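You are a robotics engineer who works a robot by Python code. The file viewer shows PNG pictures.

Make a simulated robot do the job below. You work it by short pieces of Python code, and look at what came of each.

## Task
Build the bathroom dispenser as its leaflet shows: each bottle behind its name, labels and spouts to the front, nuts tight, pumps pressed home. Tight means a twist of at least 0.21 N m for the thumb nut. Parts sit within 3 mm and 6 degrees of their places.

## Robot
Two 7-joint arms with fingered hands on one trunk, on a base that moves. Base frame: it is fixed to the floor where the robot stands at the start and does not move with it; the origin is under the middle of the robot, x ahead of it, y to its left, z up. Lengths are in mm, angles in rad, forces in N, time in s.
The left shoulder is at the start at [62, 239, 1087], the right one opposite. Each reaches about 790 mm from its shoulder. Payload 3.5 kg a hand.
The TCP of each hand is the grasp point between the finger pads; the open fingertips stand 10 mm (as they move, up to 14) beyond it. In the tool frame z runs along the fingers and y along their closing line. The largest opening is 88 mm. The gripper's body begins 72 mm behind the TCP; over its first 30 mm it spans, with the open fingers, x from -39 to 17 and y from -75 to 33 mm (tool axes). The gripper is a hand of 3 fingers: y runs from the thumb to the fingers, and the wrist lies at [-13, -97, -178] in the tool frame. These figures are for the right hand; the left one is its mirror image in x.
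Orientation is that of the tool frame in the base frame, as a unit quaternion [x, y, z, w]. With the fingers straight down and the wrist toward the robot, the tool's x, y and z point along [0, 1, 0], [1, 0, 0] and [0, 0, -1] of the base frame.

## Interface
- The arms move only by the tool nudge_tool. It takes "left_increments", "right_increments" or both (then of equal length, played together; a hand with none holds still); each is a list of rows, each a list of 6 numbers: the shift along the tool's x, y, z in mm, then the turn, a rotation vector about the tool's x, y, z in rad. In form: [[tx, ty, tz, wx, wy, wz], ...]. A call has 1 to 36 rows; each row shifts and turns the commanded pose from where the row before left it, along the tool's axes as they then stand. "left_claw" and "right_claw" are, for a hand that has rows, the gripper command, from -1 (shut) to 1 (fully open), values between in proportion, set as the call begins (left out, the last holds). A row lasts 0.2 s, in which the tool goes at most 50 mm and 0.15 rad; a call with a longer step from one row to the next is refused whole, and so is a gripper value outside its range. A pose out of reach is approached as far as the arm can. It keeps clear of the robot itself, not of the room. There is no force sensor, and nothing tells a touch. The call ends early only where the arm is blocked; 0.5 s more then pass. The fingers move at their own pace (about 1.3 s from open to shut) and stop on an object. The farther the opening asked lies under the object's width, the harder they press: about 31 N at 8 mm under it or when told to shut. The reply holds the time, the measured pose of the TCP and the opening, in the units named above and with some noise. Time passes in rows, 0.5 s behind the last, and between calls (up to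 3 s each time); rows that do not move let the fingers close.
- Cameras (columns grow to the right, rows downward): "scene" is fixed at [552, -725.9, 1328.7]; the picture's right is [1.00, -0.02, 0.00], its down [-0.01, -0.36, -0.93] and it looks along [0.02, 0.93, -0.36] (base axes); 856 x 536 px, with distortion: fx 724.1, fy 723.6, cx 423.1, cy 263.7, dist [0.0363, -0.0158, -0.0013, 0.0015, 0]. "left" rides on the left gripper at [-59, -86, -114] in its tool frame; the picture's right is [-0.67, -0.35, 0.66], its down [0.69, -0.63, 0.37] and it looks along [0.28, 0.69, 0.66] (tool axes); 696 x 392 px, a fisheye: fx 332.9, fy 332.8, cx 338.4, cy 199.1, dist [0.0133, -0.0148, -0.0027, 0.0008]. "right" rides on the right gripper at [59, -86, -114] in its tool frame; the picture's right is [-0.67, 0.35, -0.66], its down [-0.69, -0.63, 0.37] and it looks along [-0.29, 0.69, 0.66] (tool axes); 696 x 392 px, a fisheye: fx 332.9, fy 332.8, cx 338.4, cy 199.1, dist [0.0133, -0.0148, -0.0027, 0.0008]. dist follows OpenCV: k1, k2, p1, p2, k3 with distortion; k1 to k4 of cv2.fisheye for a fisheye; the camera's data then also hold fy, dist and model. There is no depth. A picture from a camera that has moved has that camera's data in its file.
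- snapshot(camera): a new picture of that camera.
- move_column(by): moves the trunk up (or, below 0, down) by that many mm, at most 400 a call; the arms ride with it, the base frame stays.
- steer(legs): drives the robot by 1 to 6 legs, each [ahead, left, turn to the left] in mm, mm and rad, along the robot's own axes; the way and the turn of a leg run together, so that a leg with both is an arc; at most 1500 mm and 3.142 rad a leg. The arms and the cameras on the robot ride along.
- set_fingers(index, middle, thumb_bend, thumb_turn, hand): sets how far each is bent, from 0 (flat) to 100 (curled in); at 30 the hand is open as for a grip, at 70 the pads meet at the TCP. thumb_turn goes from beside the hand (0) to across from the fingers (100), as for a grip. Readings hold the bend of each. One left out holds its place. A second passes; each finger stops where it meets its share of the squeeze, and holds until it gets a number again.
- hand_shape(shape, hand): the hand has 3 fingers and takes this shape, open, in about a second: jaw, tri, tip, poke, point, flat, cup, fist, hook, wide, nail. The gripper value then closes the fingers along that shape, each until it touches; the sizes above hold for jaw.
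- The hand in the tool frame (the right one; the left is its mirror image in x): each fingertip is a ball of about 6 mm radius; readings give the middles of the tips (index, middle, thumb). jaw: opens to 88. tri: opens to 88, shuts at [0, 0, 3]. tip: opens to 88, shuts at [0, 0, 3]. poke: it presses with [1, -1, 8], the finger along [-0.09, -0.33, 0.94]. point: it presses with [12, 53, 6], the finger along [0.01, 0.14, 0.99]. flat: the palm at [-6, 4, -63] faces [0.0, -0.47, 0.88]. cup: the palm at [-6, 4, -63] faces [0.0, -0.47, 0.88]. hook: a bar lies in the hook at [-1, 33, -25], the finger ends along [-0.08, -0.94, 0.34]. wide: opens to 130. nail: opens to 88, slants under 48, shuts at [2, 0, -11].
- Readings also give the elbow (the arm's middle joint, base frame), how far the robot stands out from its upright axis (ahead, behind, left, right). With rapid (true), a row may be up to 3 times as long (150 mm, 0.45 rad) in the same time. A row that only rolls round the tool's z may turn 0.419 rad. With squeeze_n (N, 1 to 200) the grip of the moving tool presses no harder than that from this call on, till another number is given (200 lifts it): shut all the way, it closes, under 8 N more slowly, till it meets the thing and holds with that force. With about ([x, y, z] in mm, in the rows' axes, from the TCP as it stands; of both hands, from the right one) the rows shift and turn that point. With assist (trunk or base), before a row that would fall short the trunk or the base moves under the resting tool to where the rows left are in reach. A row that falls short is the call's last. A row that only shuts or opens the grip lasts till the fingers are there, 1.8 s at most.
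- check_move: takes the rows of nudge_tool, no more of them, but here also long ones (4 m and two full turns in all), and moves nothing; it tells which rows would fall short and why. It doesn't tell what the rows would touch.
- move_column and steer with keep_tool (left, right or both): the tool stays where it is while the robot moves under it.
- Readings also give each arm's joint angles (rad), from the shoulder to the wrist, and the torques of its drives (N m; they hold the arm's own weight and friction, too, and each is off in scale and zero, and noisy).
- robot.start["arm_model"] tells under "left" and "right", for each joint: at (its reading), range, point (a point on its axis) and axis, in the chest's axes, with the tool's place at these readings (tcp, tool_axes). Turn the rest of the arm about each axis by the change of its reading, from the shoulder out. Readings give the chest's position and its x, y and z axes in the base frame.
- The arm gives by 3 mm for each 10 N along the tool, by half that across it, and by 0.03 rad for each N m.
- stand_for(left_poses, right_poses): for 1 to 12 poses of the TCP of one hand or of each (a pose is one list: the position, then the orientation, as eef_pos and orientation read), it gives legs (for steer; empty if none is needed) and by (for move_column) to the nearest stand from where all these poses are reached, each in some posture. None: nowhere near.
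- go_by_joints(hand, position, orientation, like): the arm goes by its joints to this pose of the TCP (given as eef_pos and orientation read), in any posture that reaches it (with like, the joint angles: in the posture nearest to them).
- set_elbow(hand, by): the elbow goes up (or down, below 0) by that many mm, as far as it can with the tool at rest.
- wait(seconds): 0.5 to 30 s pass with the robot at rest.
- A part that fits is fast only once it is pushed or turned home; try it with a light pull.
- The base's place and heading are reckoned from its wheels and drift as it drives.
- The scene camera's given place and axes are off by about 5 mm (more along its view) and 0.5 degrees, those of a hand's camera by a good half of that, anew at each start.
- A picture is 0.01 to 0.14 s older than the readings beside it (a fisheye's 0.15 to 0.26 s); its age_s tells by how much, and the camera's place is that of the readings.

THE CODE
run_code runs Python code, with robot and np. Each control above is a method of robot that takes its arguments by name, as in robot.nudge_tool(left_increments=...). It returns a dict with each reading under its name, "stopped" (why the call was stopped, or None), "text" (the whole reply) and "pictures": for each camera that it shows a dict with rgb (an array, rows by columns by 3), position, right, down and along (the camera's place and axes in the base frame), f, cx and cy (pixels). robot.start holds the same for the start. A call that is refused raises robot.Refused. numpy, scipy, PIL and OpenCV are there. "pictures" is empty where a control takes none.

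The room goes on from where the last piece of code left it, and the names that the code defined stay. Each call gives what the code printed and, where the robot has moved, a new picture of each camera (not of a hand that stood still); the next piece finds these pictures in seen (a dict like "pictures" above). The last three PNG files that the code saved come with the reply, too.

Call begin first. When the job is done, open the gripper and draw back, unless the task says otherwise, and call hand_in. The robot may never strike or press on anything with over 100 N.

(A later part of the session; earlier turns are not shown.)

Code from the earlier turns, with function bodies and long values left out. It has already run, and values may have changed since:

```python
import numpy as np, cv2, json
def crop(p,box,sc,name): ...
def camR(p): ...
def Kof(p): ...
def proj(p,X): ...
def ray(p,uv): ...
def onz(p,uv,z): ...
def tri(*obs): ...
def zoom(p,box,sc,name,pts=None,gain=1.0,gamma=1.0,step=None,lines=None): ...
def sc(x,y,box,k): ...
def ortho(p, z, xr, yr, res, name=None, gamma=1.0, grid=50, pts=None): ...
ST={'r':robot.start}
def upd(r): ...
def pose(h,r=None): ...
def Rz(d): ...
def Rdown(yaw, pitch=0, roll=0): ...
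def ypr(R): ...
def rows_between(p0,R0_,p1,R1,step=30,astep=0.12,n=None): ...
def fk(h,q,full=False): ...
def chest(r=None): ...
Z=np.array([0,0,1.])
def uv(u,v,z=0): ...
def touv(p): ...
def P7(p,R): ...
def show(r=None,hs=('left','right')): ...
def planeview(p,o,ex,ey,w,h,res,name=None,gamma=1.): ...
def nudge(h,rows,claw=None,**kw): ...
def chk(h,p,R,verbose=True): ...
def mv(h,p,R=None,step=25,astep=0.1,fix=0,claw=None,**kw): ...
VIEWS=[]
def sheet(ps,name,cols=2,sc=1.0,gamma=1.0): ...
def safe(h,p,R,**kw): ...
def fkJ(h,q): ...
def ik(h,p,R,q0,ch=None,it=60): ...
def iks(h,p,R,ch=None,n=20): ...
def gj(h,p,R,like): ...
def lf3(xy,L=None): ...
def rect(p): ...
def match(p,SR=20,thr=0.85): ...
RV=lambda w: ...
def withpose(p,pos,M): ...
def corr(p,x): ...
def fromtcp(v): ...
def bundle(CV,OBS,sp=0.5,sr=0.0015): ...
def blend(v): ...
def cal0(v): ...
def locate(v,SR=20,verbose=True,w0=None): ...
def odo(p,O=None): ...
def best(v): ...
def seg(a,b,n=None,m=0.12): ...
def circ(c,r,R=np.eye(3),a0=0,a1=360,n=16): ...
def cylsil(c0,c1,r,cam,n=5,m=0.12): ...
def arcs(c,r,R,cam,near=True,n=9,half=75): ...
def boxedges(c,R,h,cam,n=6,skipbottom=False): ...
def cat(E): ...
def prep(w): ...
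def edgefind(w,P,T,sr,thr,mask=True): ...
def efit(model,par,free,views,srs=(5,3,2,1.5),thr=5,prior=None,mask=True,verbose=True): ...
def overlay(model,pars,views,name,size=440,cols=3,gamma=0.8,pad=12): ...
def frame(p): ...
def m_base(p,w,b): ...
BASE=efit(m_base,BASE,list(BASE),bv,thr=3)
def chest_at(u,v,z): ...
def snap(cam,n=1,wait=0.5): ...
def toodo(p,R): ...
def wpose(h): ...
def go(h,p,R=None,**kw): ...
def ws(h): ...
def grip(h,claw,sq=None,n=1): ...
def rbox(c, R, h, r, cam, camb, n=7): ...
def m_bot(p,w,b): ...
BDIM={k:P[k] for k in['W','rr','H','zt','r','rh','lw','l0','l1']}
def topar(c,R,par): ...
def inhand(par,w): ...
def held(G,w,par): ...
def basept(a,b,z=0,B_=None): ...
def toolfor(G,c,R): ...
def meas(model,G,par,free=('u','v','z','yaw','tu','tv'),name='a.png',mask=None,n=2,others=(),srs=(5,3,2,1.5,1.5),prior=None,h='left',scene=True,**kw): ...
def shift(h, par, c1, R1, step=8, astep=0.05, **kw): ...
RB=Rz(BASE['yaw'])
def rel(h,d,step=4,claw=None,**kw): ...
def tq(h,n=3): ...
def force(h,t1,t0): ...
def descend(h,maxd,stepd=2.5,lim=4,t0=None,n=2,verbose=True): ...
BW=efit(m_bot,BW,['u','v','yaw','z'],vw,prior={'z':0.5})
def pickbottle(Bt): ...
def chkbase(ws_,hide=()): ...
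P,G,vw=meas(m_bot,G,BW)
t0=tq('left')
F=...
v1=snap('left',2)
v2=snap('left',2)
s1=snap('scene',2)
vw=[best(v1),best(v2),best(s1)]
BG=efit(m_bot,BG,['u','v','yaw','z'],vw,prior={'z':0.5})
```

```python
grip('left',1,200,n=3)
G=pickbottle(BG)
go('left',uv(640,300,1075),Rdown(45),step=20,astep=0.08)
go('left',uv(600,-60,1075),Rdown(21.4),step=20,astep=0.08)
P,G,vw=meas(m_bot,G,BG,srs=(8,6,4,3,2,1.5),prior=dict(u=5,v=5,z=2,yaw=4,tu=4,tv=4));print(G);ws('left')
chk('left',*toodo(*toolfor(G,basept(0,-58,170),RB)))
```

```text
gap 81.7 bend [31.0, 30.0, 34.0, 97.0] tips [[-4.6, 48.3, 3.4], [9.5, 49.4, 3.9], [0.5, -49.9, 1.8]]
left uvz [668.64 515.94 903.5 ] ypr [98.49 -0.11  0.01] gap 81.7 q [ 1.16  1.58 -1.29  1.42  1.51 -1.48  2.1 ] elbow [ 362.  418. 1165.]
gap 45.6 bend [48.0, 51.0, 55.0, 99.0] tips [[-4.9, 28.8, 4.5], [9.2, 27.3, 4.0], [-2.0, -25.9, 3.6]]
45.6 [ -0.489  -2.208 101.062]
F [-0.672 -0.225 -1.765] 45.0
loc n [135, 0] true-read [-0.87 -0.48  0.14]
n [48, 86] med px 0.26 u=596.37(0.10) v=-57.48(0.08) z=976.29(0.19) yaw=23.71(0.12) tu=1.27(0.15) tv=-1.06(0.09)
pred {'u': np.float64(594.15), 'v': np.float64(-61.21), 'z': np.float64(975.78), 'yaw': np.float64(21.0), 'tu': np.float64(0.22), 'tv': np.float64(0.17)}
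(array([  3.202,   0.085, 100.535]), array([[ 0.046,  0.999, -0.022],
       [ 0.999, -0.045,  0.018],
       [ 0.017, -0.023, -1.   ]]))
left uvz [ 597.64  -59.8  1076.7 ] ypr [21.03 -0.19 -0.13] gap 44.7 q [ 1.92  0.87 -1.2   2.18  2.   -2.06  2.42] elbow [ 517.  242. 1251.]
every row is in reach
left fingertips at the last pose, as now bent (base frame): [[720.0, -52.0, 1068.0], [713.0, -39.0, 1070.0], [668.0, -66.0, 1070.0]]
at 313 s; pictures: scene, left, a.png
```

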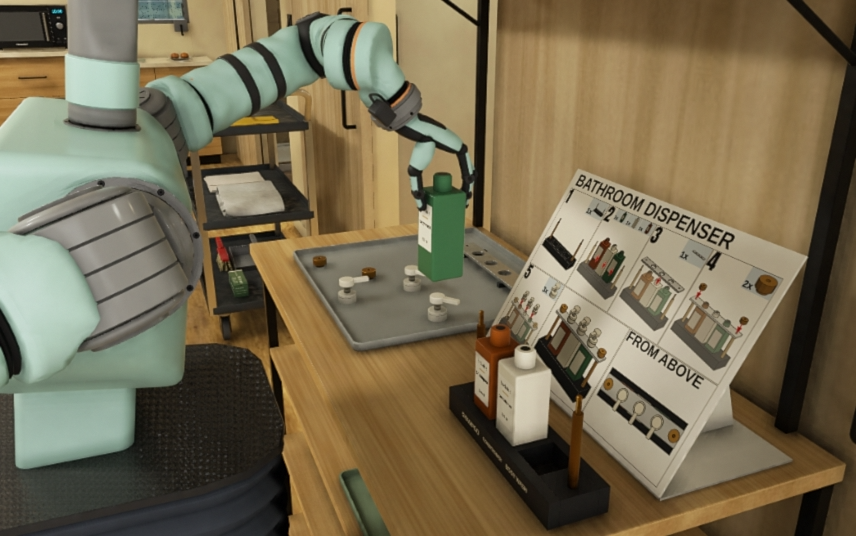

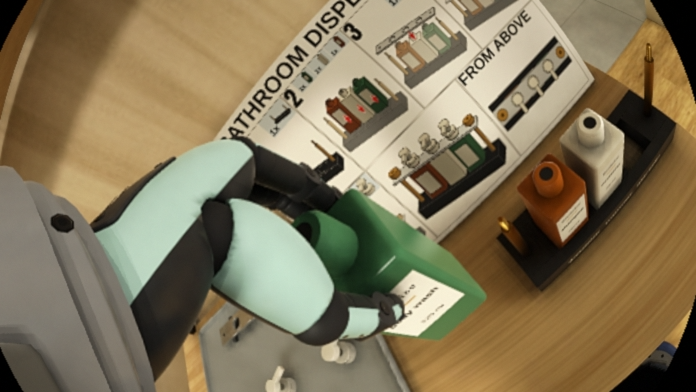

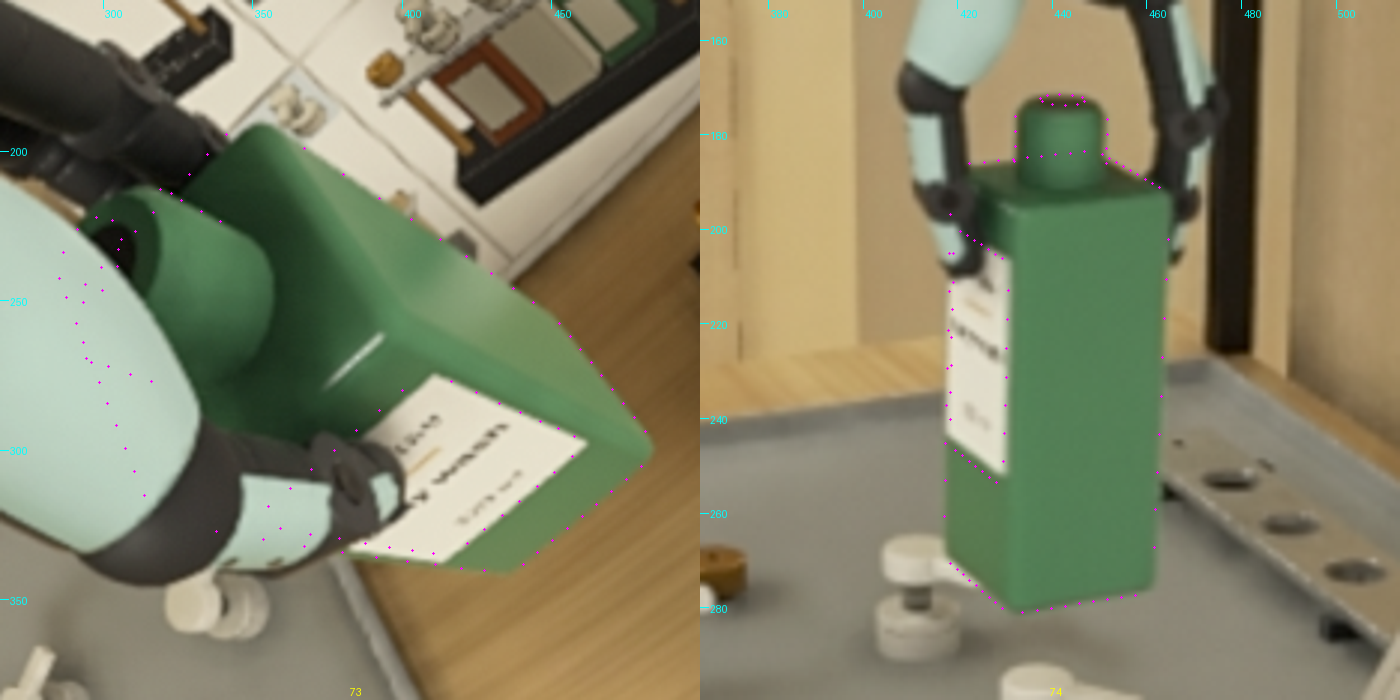

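```python
go('left',*toolfor(G,basept(0,-58,170),RB),step=20)
go('left',*toolfor(G,basept(0,-58,52),RB),step=10)
P,G,vw=meas(m_bot,G,BG);ws('left')
shift('left',P,basept(0.0,-58.4,37.5),RB)
P,G,vw=meas(m_bot,G,BG,name='b.png');print('target',touv(basept(0.0,-58.4,37.5)));ws('left')
P2=efit(m_bot,dict(P,nolabel=1),['u','v','z','yaw','tu','tv'],vw,srs=(3,2,1.5))
```

```text
loc n [72, 0] true-read [-1.17 -0.52  0.65]
n [51, 77] med px 0.16 u=632.38(0.09) v=-289.58(0.07) z=856.78(0.14) yaw=23.10(0.11) tu=-0.23(0.06) tv=-0.94(0.06)
pred {'u': np.float64(634.61), 'v': np.float64(-290.27), 'z': np.float64(855.99), 'yaw': np.float64(21.45), 'tu': np.float64(-0.14), 'tv': np.float64(0.02)}
left uvz [ 633.66 -290.64  955.9 ] ypr [18.98  1.28 -1.2 ] gap 44.7 q [ 1.84  0.06 -1.35  1.37  1.54 -1.86  2.3 ] elbow [ 530.   17. 1158.]
asked [  0.49   1.53 -17.2 ] got [ -0.36   0.77 -18.4 ]
loc n [70, 0] true-read [-0.44 -0.36  1.38]
n [51, 83] med px 0.16 u=632.21(0.09) v=-288.79(0.07) z=839.79(0.13) yaw=20.85(0.11) tu=0.14(0.07) tv=-0.37(0.06)
pred {'u': np.float64(631.33), 'v': np.float64(-289.72), 'z': np.float64(839.59), 'yaw': np.float64(21.39), 'tu': np.float64(0.4), 'tv': np.float64(-0.01)}
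target [ 632.456 -289.637  839.581]
left uvz [ 632.93 -289.42  938.  ] ypr [17.26  0.65 -2.23] gap 44.7 q [ 1.8   0.07 -1.36  1.39  1.48 -1.81  2.26] elbow [ 532.   25. 1143.]
n [34, 56] med px 0.11 u=632.22(0.09) v=-288.75(0.07) z=839.66(0.15) yaw=20.61(0.21) tu=0.20(0.10) tv=-0.34(0.06)
at 324 s; pictures: scene, left, a.png, b.png
```

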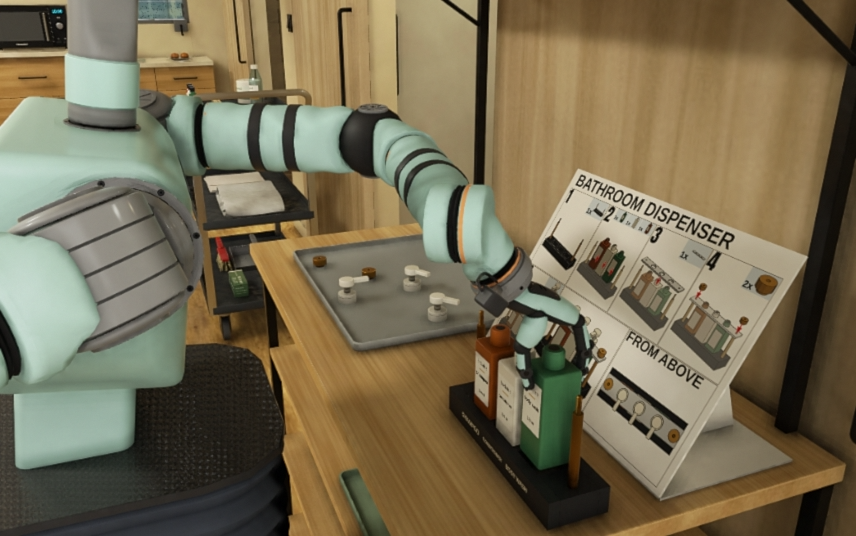

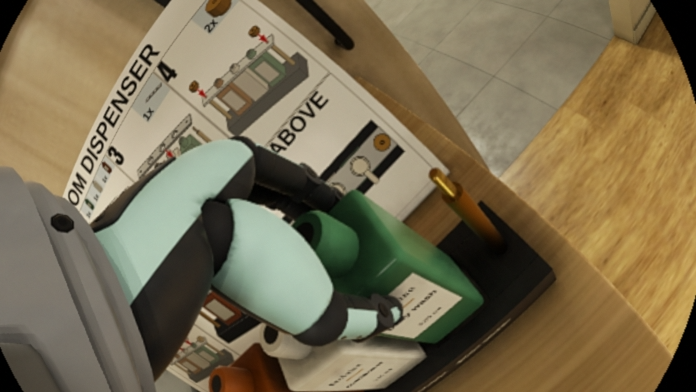

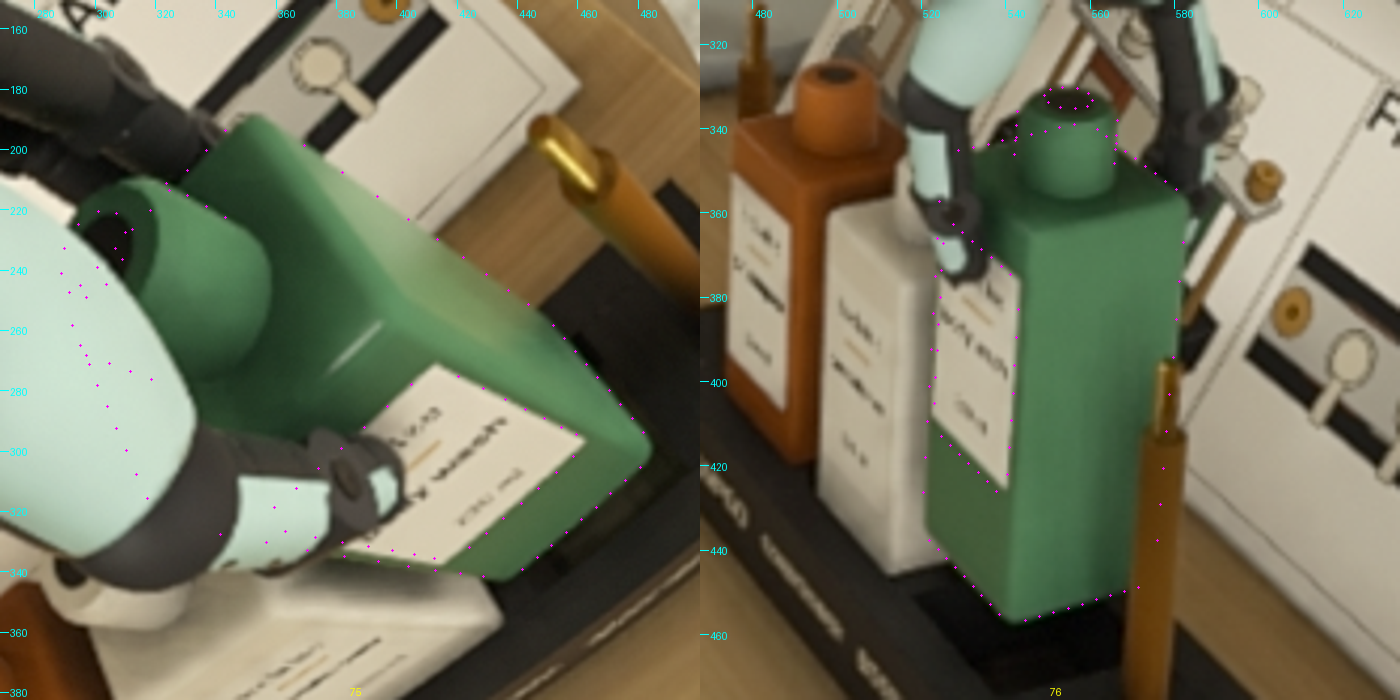

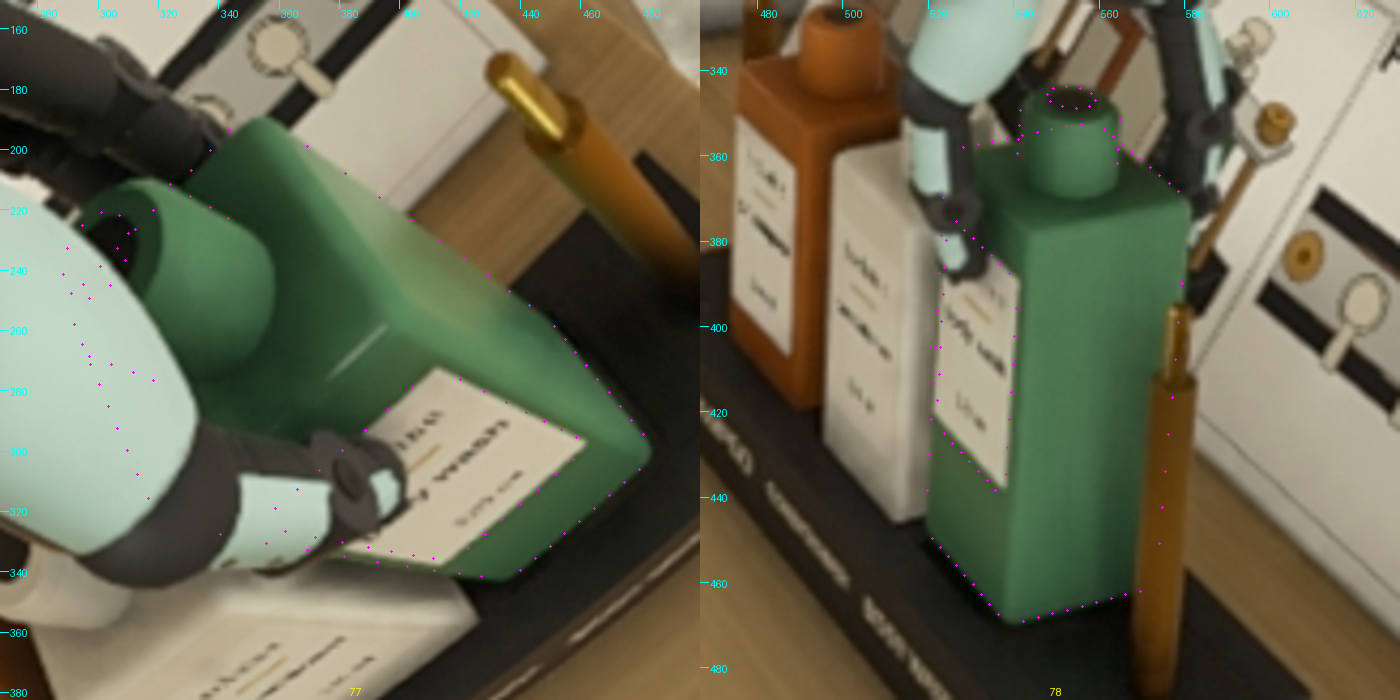

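```python
t0=tq('left')
shift('left',P,basept(0.0,-58.4,35),RB);print(force('left',tq('left'),t0))
F=descend('left',8,stepd=2,lim=2.5,t0=t0)
if F[2]<2.5:
    F=descend('left',16,stepd=4,lim=3.5,t0=t0)
    if F[2]<3.5: F=descend('left',10,stepd=2,lim=3.5,t0=t0)
```

```text
asked [ 0.  -0.2 -2.7] got [ 0.5  -0.39 -2.2 ]
[-0.041  0.102  0.166]
cmd 2 uvz [ 633.3 -290.3  934.3] F [ 0. -0. -0.] gap 44.7
cmd 4 uvz [ 633.1 -290.2  933.3] F [-0.4  0.2  0. ] gap 44.7
cmd 6 uvz [ 633.5 -289.7  930.6] F [ 0.1  0.  -0. ] gap 44.7
cmd 8 uvz [ 634.3 -289.2  926.9] F [0.1 0.3 0.1] gap 44.7
cmd 4 uvz [ 633.4 -289.3  924. ] F [-0.  -0.1  0.1] gap 45.1
cmd 8 uvz [ 632.7 -290.   919.5] F [0.3 0.1 0.1] gap 45.1
cmd 12 uvz [ 633.5 -288.8  916.5] F [ 0.4 -0.1 -0.3] gap 45.1
cmd 16 uvz [ 635.2 -289.1  912.3] F [ 0.2  0.  -0. ] gap 45.1
cmd 2 uvz [ 634.5 -290.2  910.3] F [ 0.5 -0.  -0. ] gap 45.1
cmd 4 uvz [ 634.  -290.4  909.3] F [-0.8  0.8  3.5] gap 45.1
cmd 6 uvz [ 633.8 -290.4  908.9] F [-1.2  0.6  6.4] gap 45.0
at 347 s; pictures: scene, left
```

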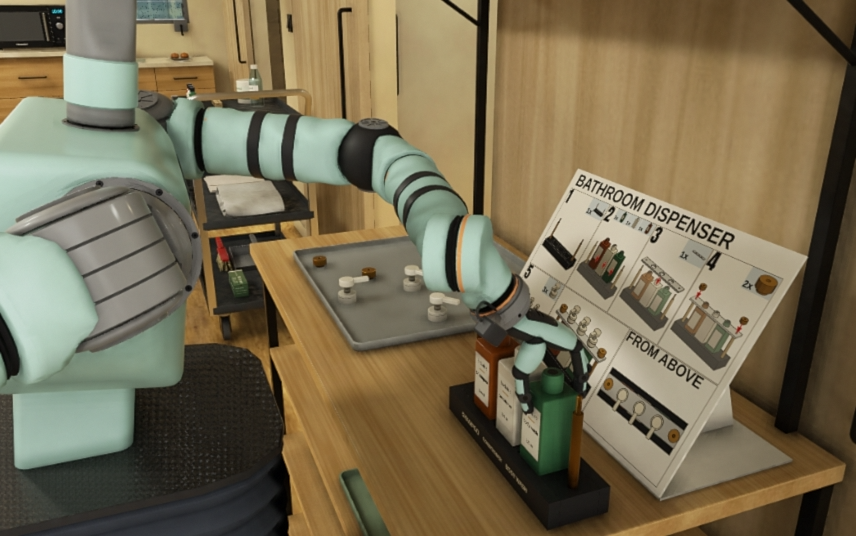

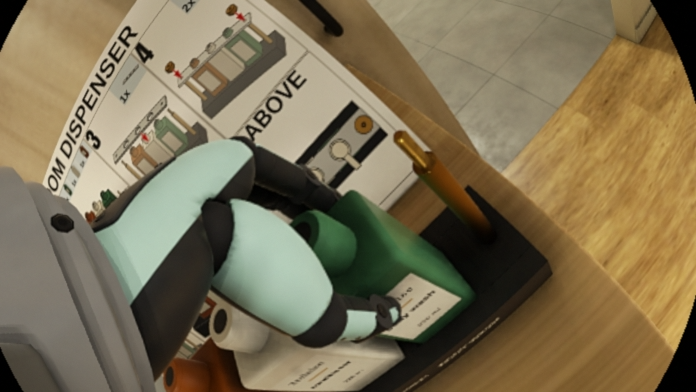

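```python
rel('left',[0,0,2]);grip('left',0.6,n=3);rel('left',[0,0,70],step=12);grip('left',1,200)
NV=[snap('left',2)]
for p,R in[(uv(630,-220,985),Rdown(20)),(uv(620,-140,985),Rdown(10)),(uv(600,-60,985),Rdown(-15)),(uv(600,-150,985),Rdown(20,20))]:
    if go('left',p,R): NV.append(snap('left',2))
NV.append(snap('scene',3))
go('left',uv(680,150,1000),Rdown(15),step=30)
PV=[]
for p,R in[(uv(780,260,930),Rdown(5)),(uv(800,380,900),Rdown(10)),(uv(800,350,900),Rdown(30))]:
    if go('left',p,R): PV.append(snap('left',2))
PV.append(snap('scene',3));ws('left')
sheet(NV,'a.png');sheet(PV,'b.png')
```

```text
gap 73.6 bend [35.0, 38.0, 39.0, 99.0] tips [[-5.0, 42.9, 4.6], [9.8, 41.2, 2.9], [0.2, -42.4, 2.0]]
gap 83.4 bend [30.0, 30.0, 33.0, 98.0] tips [[-5.3, 50.1, 1.9], [9.9, 49.8, 2.8], [0.0, -50.0, 1.0]]
left uvz [801.41 350.35 900.3 ] ypr [30.16 -0.    0.  ] gap 83.4 q [ 1.13  1.3  -1.02  1.32  1.49 -1.01  0.84] elbow [ 417.  393. 1116.]
at 383 s; pictures: scene, left, a.png, b.png
```

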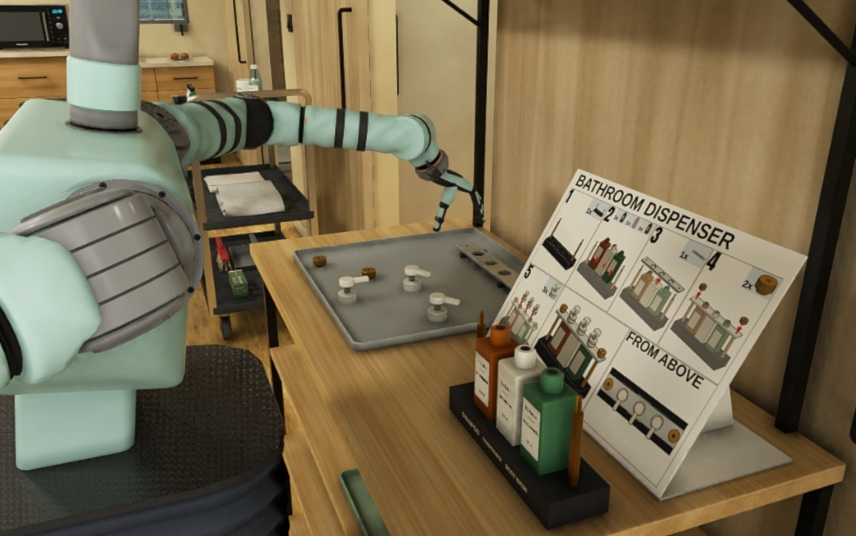

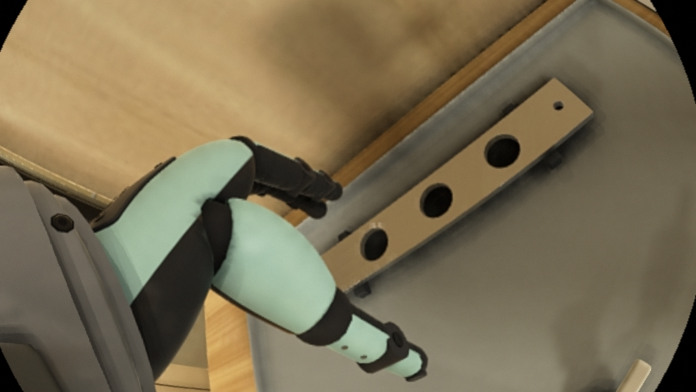

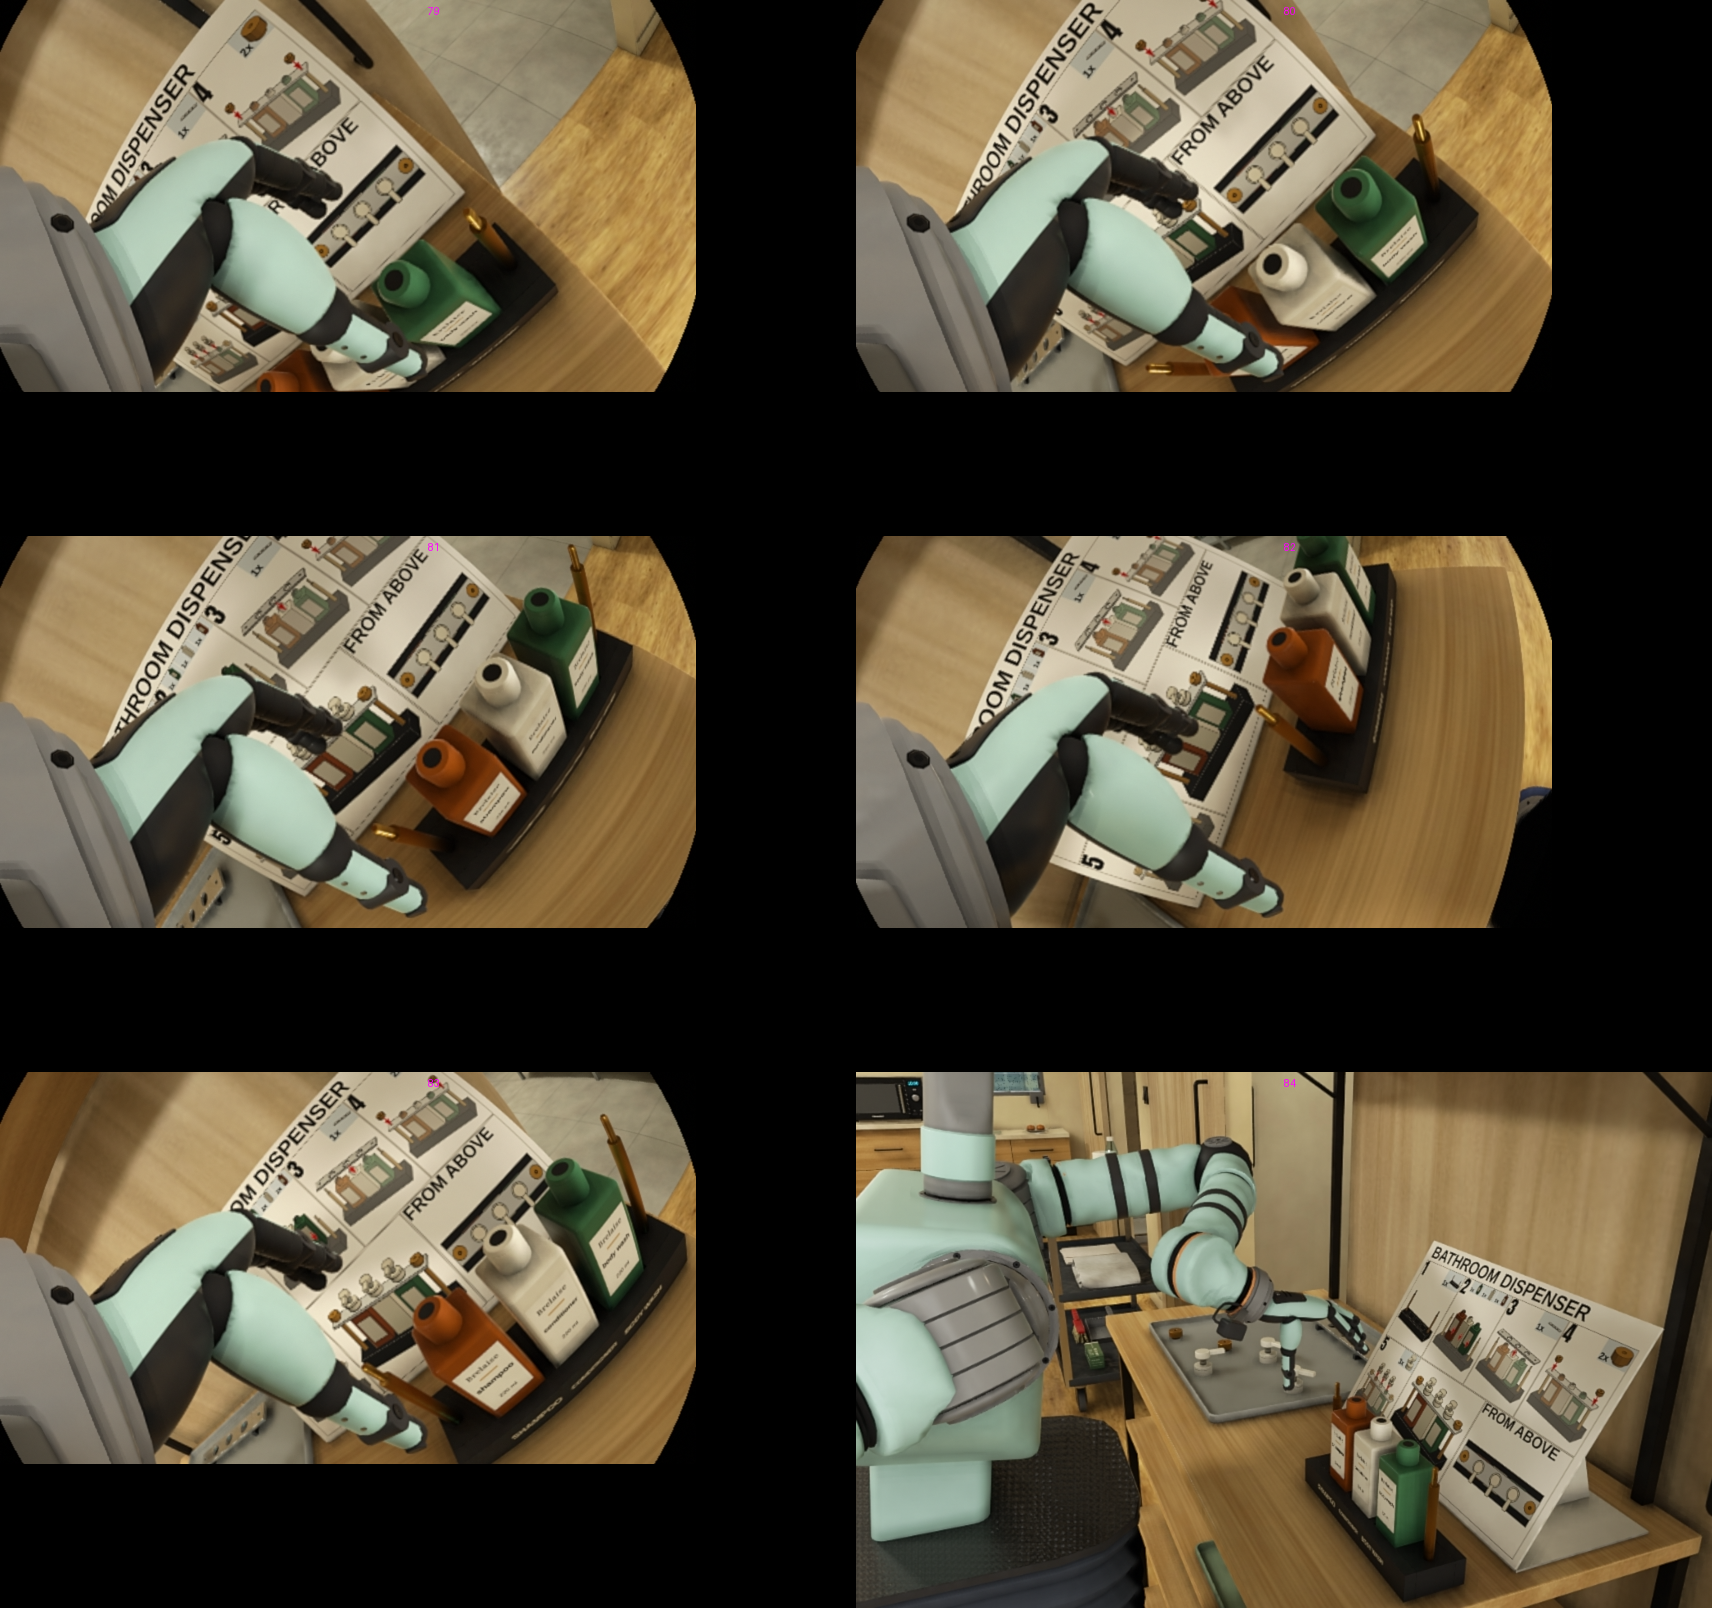

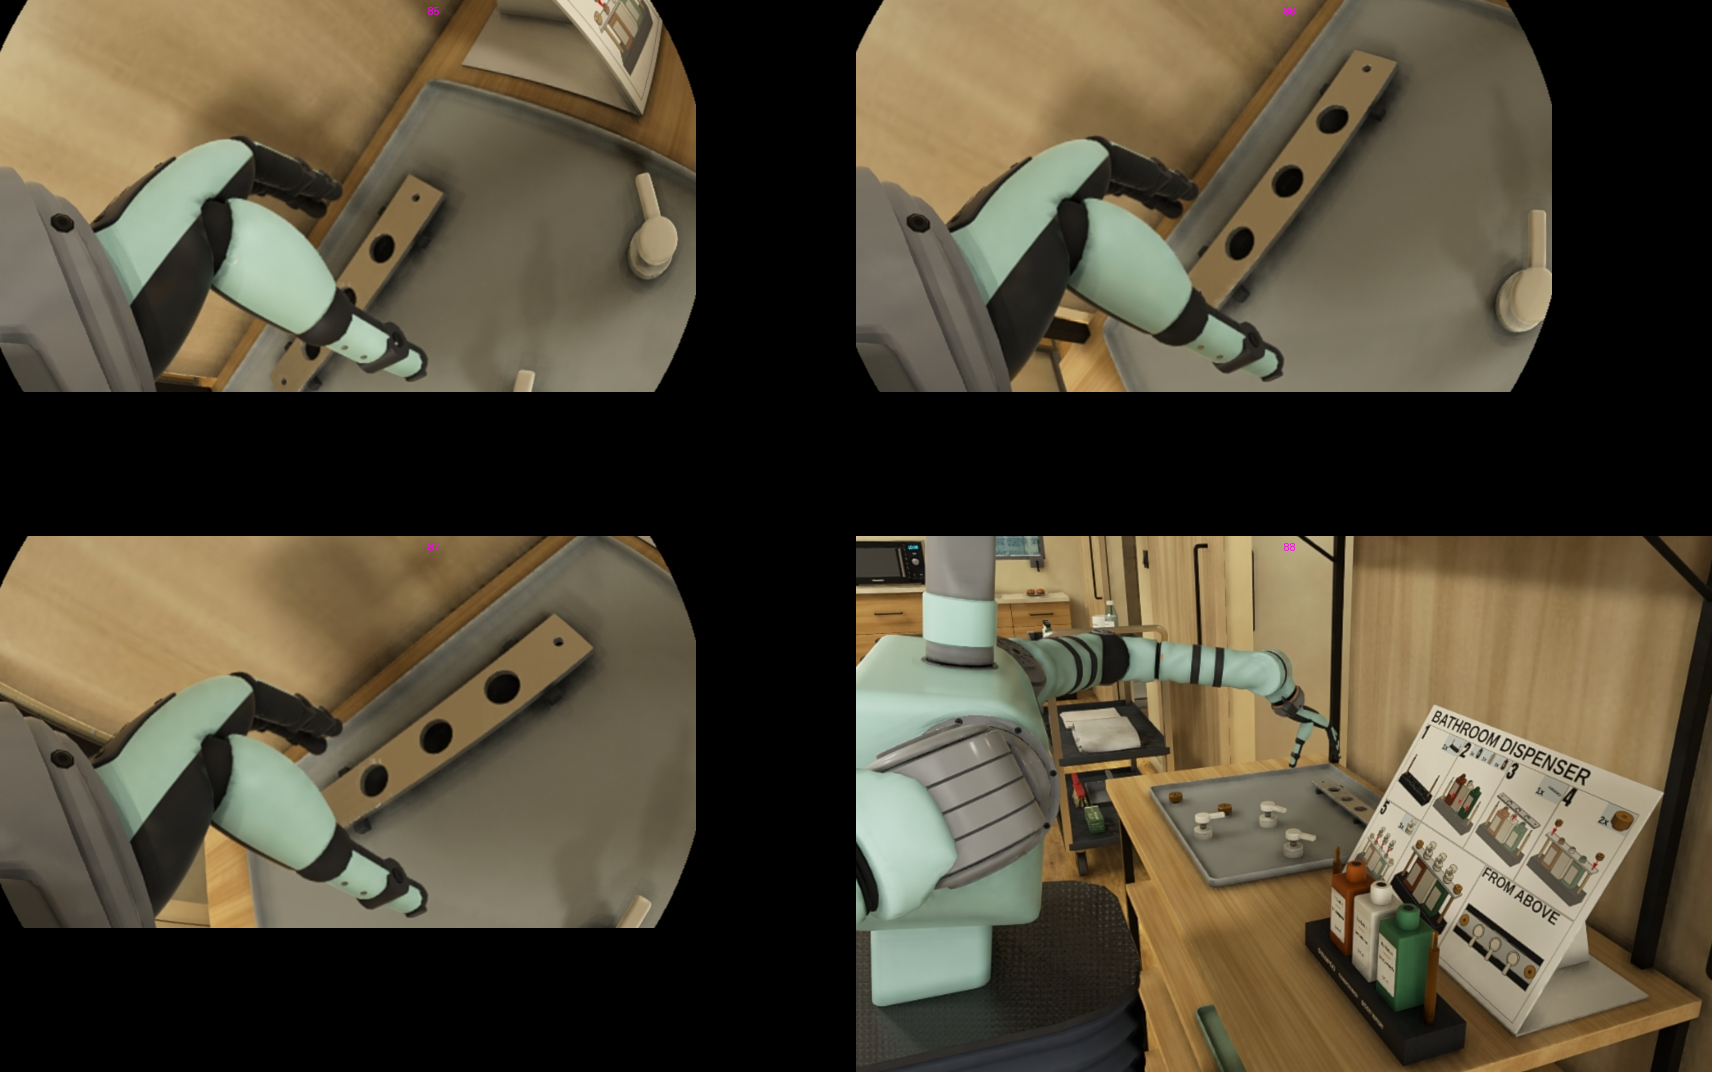

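```python
def tobase(p): c,R=frame(BASE);return R.T@(p-c)
def m_neck(p,w,b):
    c,R=frame(p);cam=w['position']
    return [circ(c,p['rh'],R,n=14)]+cylsil(c-Z*3,c-Z*16,p['r'],cam,4)
nv=[best(v) for v in NV]
NECK=[]
for k in(1,0,-1):
    c=touv(basept(0,58*k,142.5));P=efit(m_neck,dict(u=c[0],v=c[1],z=c[2],yaw=0,rh=5.8,r=12),['u','v','z','rh','r'],nv,srs=(4,3,2,1.5));NECK.append(P);print(tobase(frame(P)[0]))
def m_post(p,w,b):
    c,R=frame(p);cam=w['position']
    return cylsil(c-Z*2,c-Z*p['hs']+Z*3,p['r2'],cam,6)+cylsil(c-Z*(p['hs']+3),c-Z*60,p['r1'],cam,8)+[arcs(c-Z*.3,p['r2']-.3,R,cam,False,5,50),arcs(c-Z*p['hs'],p['r1']-.2,R,cam,True,5,50)]
POST=[]
for k in(1,-1):
    c=touv(basept(0,110*k,142.3));P=efit(m_post,dict(u=c[0],v=c[1],z=c[2],yaw=0,r1=5.2,r2=2.9,hs=19),['u','v','z','r1','r2','hs'],nv+[best(VIEWS[i]) for i in(2,4,5,7,23,24)],srs=(3,2,1.5));POST.append(P);print(tobase(frame(P)[0]))
overlay(m_post,POST[1],[best(VIEWS[77]),nv[1],nv[4],nv[5],best(VIEWS[5]),best(VIEWS[7])],'b.png',size=400)
def m_plate(p,w,b):
    c,R=frame(p);cam=w['position'];a,l=p['W']/2,p['L']/2;cb,Rb=frame(b);camb=Rb.T@(cam-cb)
    C=[c+R@x for x in([a,l,0],[a,-l,0],[-a,-l,0],[-a,l,0])]
    E=[seg(C[i],C[(i+1)%4],20 if i%2==0 else 5,0.05 if i%2==0 else .12) for i in range(4)]
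    for k in(-1,0,1): E.append(arcs(c+R@[0,k*p['pitch'],0],p['rn'],R,cam,True,12,110))
    for k in(-1,1): E.append(arcs(c+R@[0,k*p['post'],0],p['rp'],R,cam,True,8,110))
    if p.get('low',1):
        t=R[:,2]*p['T']
        if camb[0]<-a: E.append(seg(C[2]-t,C[3]-t,20,.05))
        if camb[1]<-l: E.append(seg(C[1]-t,C[2]-t,5))
    return E
pv=[best(v) for v in PV]+[best(VIEWS[52])]
X,e=tri((pv[1],(431,181)),(pv[2],(436,200)),(pv[3],(489,263)));print(touv(X),e)
X2,e=tri((pv[1],(510,68)),(pv[2],(558,106)),(pv[0],(415,197)));print(touv(X2),e)
d=X-X2;t=touv(X)
PL=dict(u=t[0],v=t[1],z=t[2],yaw=np.degrees(np.arctan2(d[1],d[0]))-90,W=40,L=250,pitch=58,post=110,rn=13.5,rp=3.7,T=4)
PL=efit(m_plate,PL,['u','v','z','yaw','W','L'],pv,srs=(6,4,3));PL=efit(m_plate,PL,list(PL),pv,srs=(3,2,1.5,1.5))
overlay(m_plate,PL,pv[1:5],'a.png',size=700,cols=2)
```

```text
n [11, 0, 22, 22, 22, 21] med px 0.16 u=629.17(0.07) v=-172.80(0.05) z=944.97(0.09) rh=5.71(0.04) r=12.11(0.05)
[ -0.465  58.486 142.892]
n [9, 22, 22, 22, 22, 22] med px 0.15 u=631.59(0.06) v=-231.30(0.04) z=945.03(0.08) rh=5.64(0.04) r=12.07(0.05)
[  0.543  -0.055 142.95 ]
n [22, 22, 22, 4, 22, 22] med px 0.11 u=632.90(0.06) v=-288.72(0.03) z=945.16(0.08) rh=5.78(0.03) r=12.13(0.04)
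[  0.469 -57.49  143.076]
n [0, 38, 36, 33, 17, 32, 36, 38, 0, 37, 36, 37] med px 0.29 u=628.63(0.05) v=-121.23(0.04) z=944.33(0.12) r1=5.18(0.04) r2=2.77(0.04) hs=19.33(0.16)
[  0.24  110.054 142.251]
n [33, 35, 37, 2, 37, 36, 36, 35, 35, 35, 11, 0] med px 0.18 u=633.68(0.05) v=-341.05(0.04) z=944.90(0.10) r1=5.22(0.03) r2=2.87(0.03) hs=19.47(0.15)
[  -0.015 -109.826  142.823]
[857.771 324.477 818.701] [0.7, 1.2, 1.6]
[859.637 215.319 820.502] [0.3, 0.6, 0.5]
n [83, 104, 104, 113, 116] med px 0.46 u=859.18(0.09) v=324.90(0.05) z=818.81(0.11) yaw=20.81(0.03) W=42.62(0.07) L=250.29(0.25)
n [80, 104, 97, 105, 110] med px 0.27 u=859.16(0.11) v=324.99(0.07) z=818.70(0.15) yaw=20.83(0.03) W=42.27(0.08) L=250.52(0.30) pitch=57.69(0.10) post=109.70(0.17) rn=12.64(0.07) rp=2.93(0.11) T=5.02(0.13)
at 383 s; pictures: b.png, a.png
```

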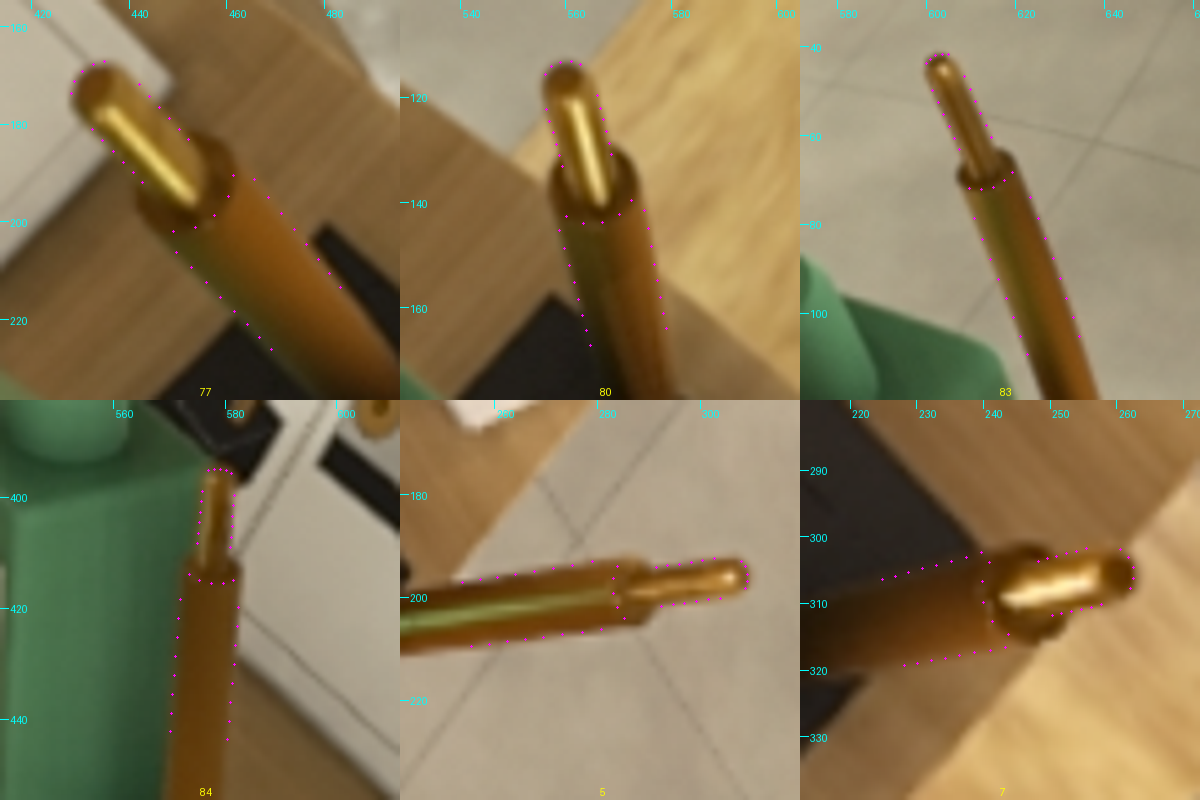

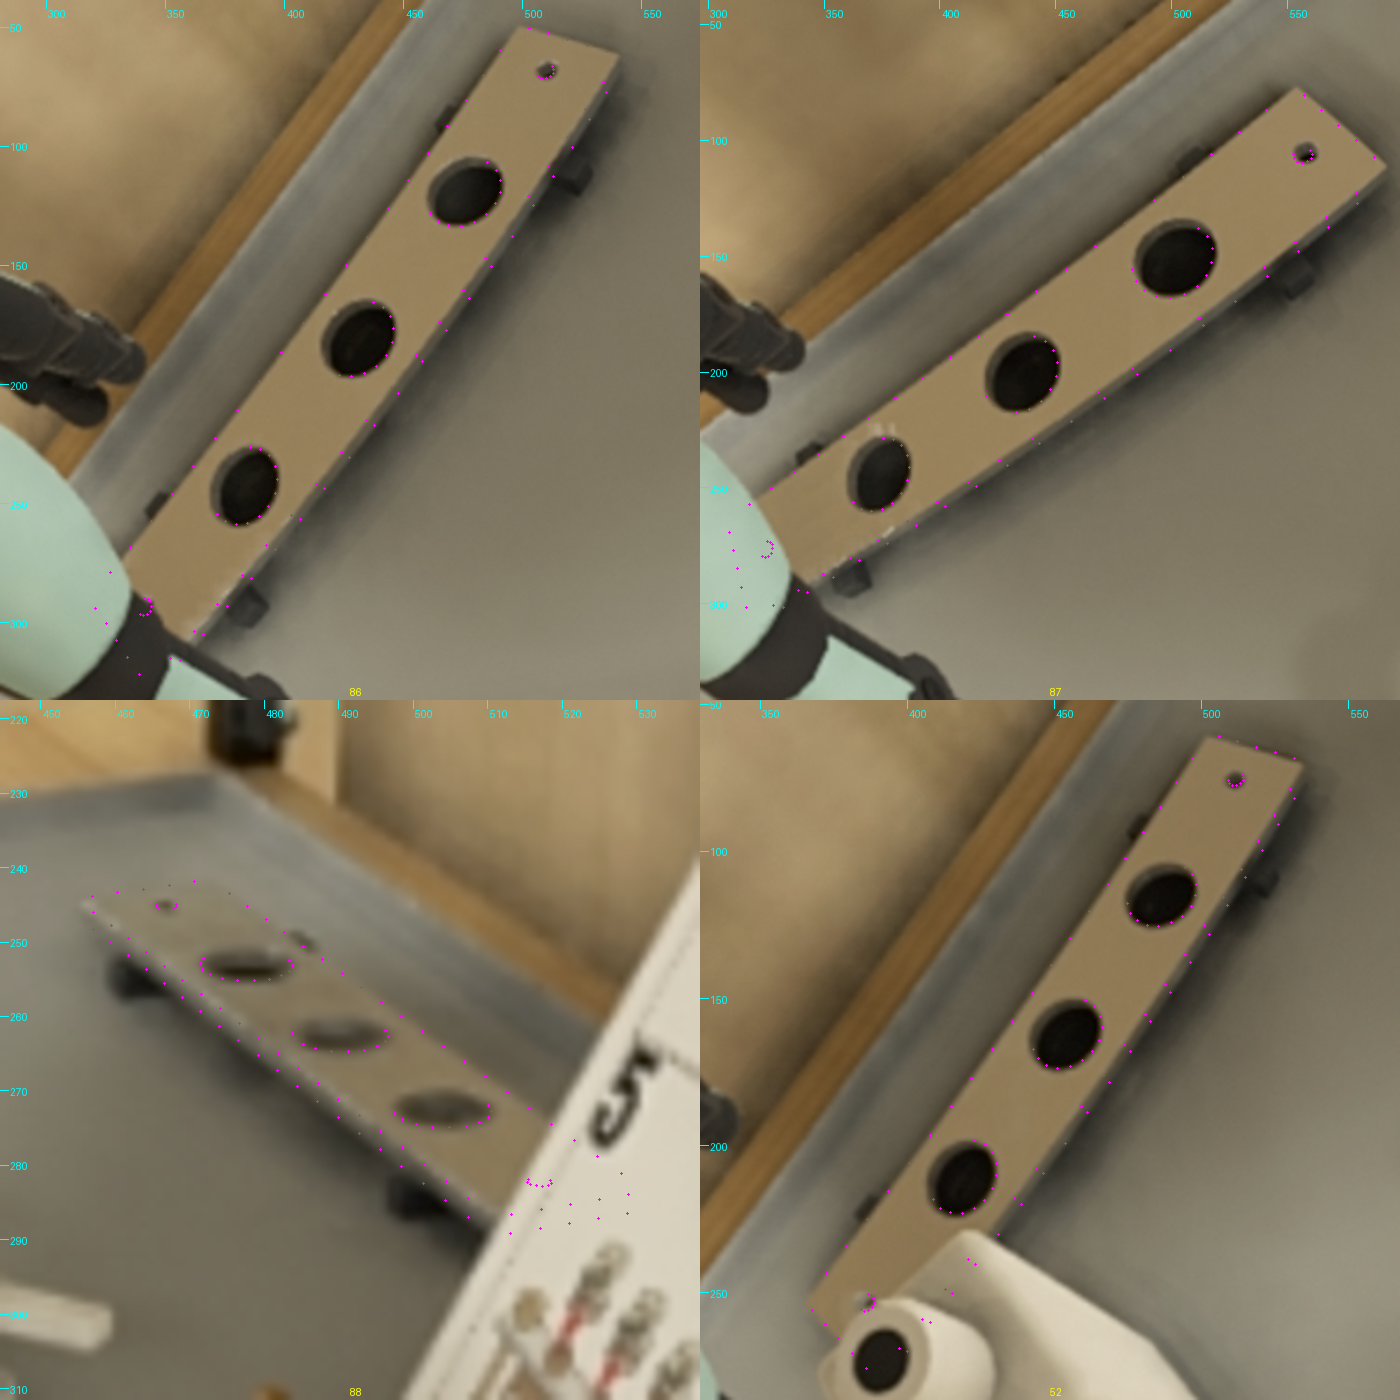

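```python
PL.update(pitch=58,post=110,L=250,W=42.2,T=4.3,rn=12.8,rp=3.1)
R=Rdown(PL['yaw']);pg=uv(PL['u'],PL['v'],819.7)+R@[-1,0.5,0]
print(go('left',pg+[0,0,50],R,claw=0.5,step=15));ws('left')
v1=snap('left',2);s1=snap('scene',2);vw=[best(v1),best(s1)]
P=efit(m_plate,PL,['u','v','z','yaw'],vw,srs=(4,3,2,1.5));overlay(m_plate,P,vw,'a.png',size=700,cols=2)
chk('left',*toodo(pg,R))
```

```text
True
left uvz [859.06 324.25 869.1 ] ypr [20.78  0.13 -0.19] gap 67.5 q [ 1.2   1.03 -0.98  0.92  1.6  -0.96  0.41] elbow [ 470.  338. 1082.]
n [93, 101] med px 0.23 u=859.19(0.06) v=325.20(0.05) z=818.65(0.10) yaw=20.84(0.04)
every row is in reach
left fingertips at the last pose, as now bent (base frame): [[734.0, 607.0, 816.0], [729.0, 621.0, 817.0], [658.0, 585.0, 817.0]]
at 386 s; pictures: scene, left, a.png
```

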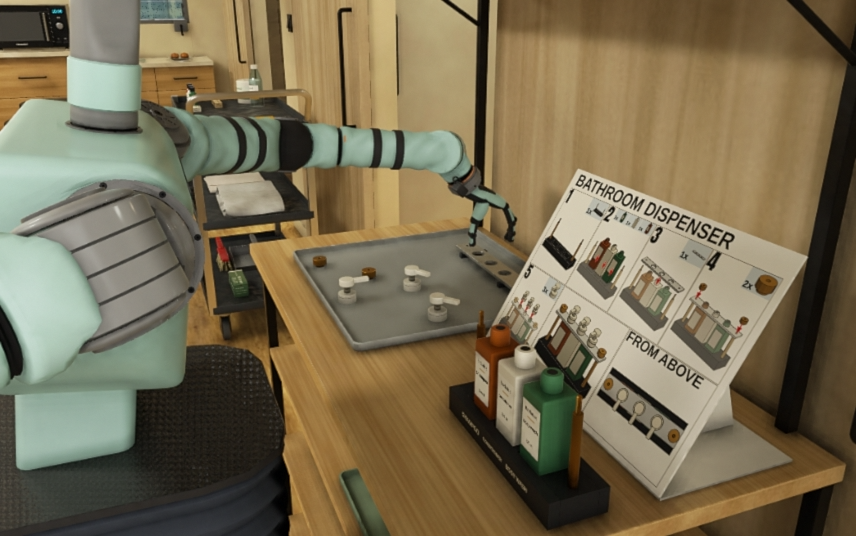

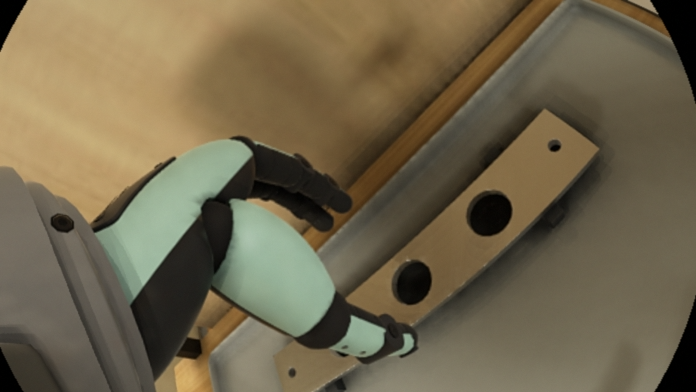

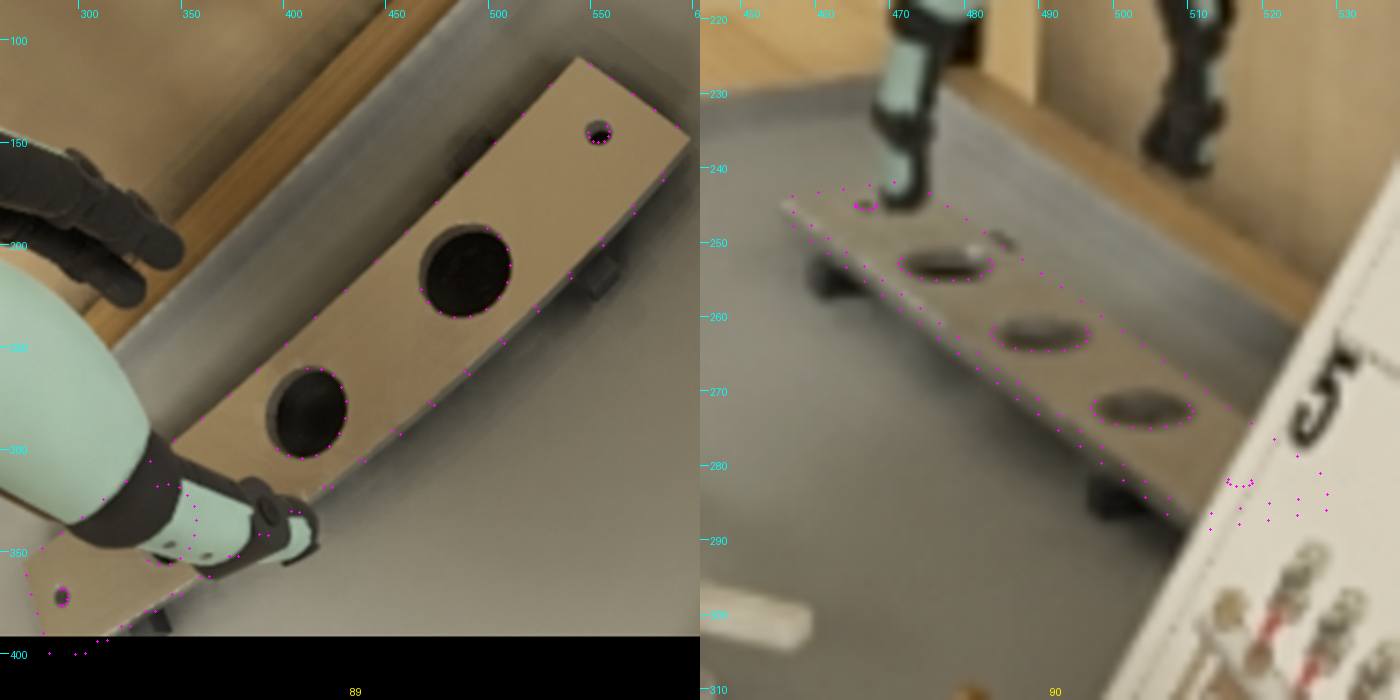

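```python
go('left',pg+[0,0,12],R,step=10);ws('left')
t0=tq('left')
go('left',pg,R,step=4);ws('left');print(force('left',tq('left'),t0))
v1=snap('left',2);w=best(v1);P=efit(m_plate,PL,['u','v','z','yaw'],[w],srs=(3,2,1.5),prior=dict(z=1));G=inhand(P,w);print(G[0],ST['r']['left_fingertips'])
```

```text
left uvz [859.39 322.54 831.7 ] ypr [20.78  0.09  0.07] gap 67.5 q [ 1.16  0.97 -0.98  0.84  1.56 -0.88  0.35] elbow [ 473.  325. 1064.]
left uvz [860.7  324.08 819.5 ] ypr [20.68 -0.41 -0.01] gap 67.5 q [ 1.15  0.93 -0.97  0.78  1.58 -0.87  0.3 ] elbow [ 480.  321. 1058.]
[ 0.121  0.154 -0.018]
n [91] med px 0.23 u=859.00(0.07) v=323.97(0.06) z=818.79(0.08) yaw=21.02(0.04)
[-0.339 -1.575  0.723] [[-5.3, 39.3, 3.7], [8.6, 39.2, 3.1], [-0.4, -40.4, 3.0]]
at 392 s; pictures: scene, left
```

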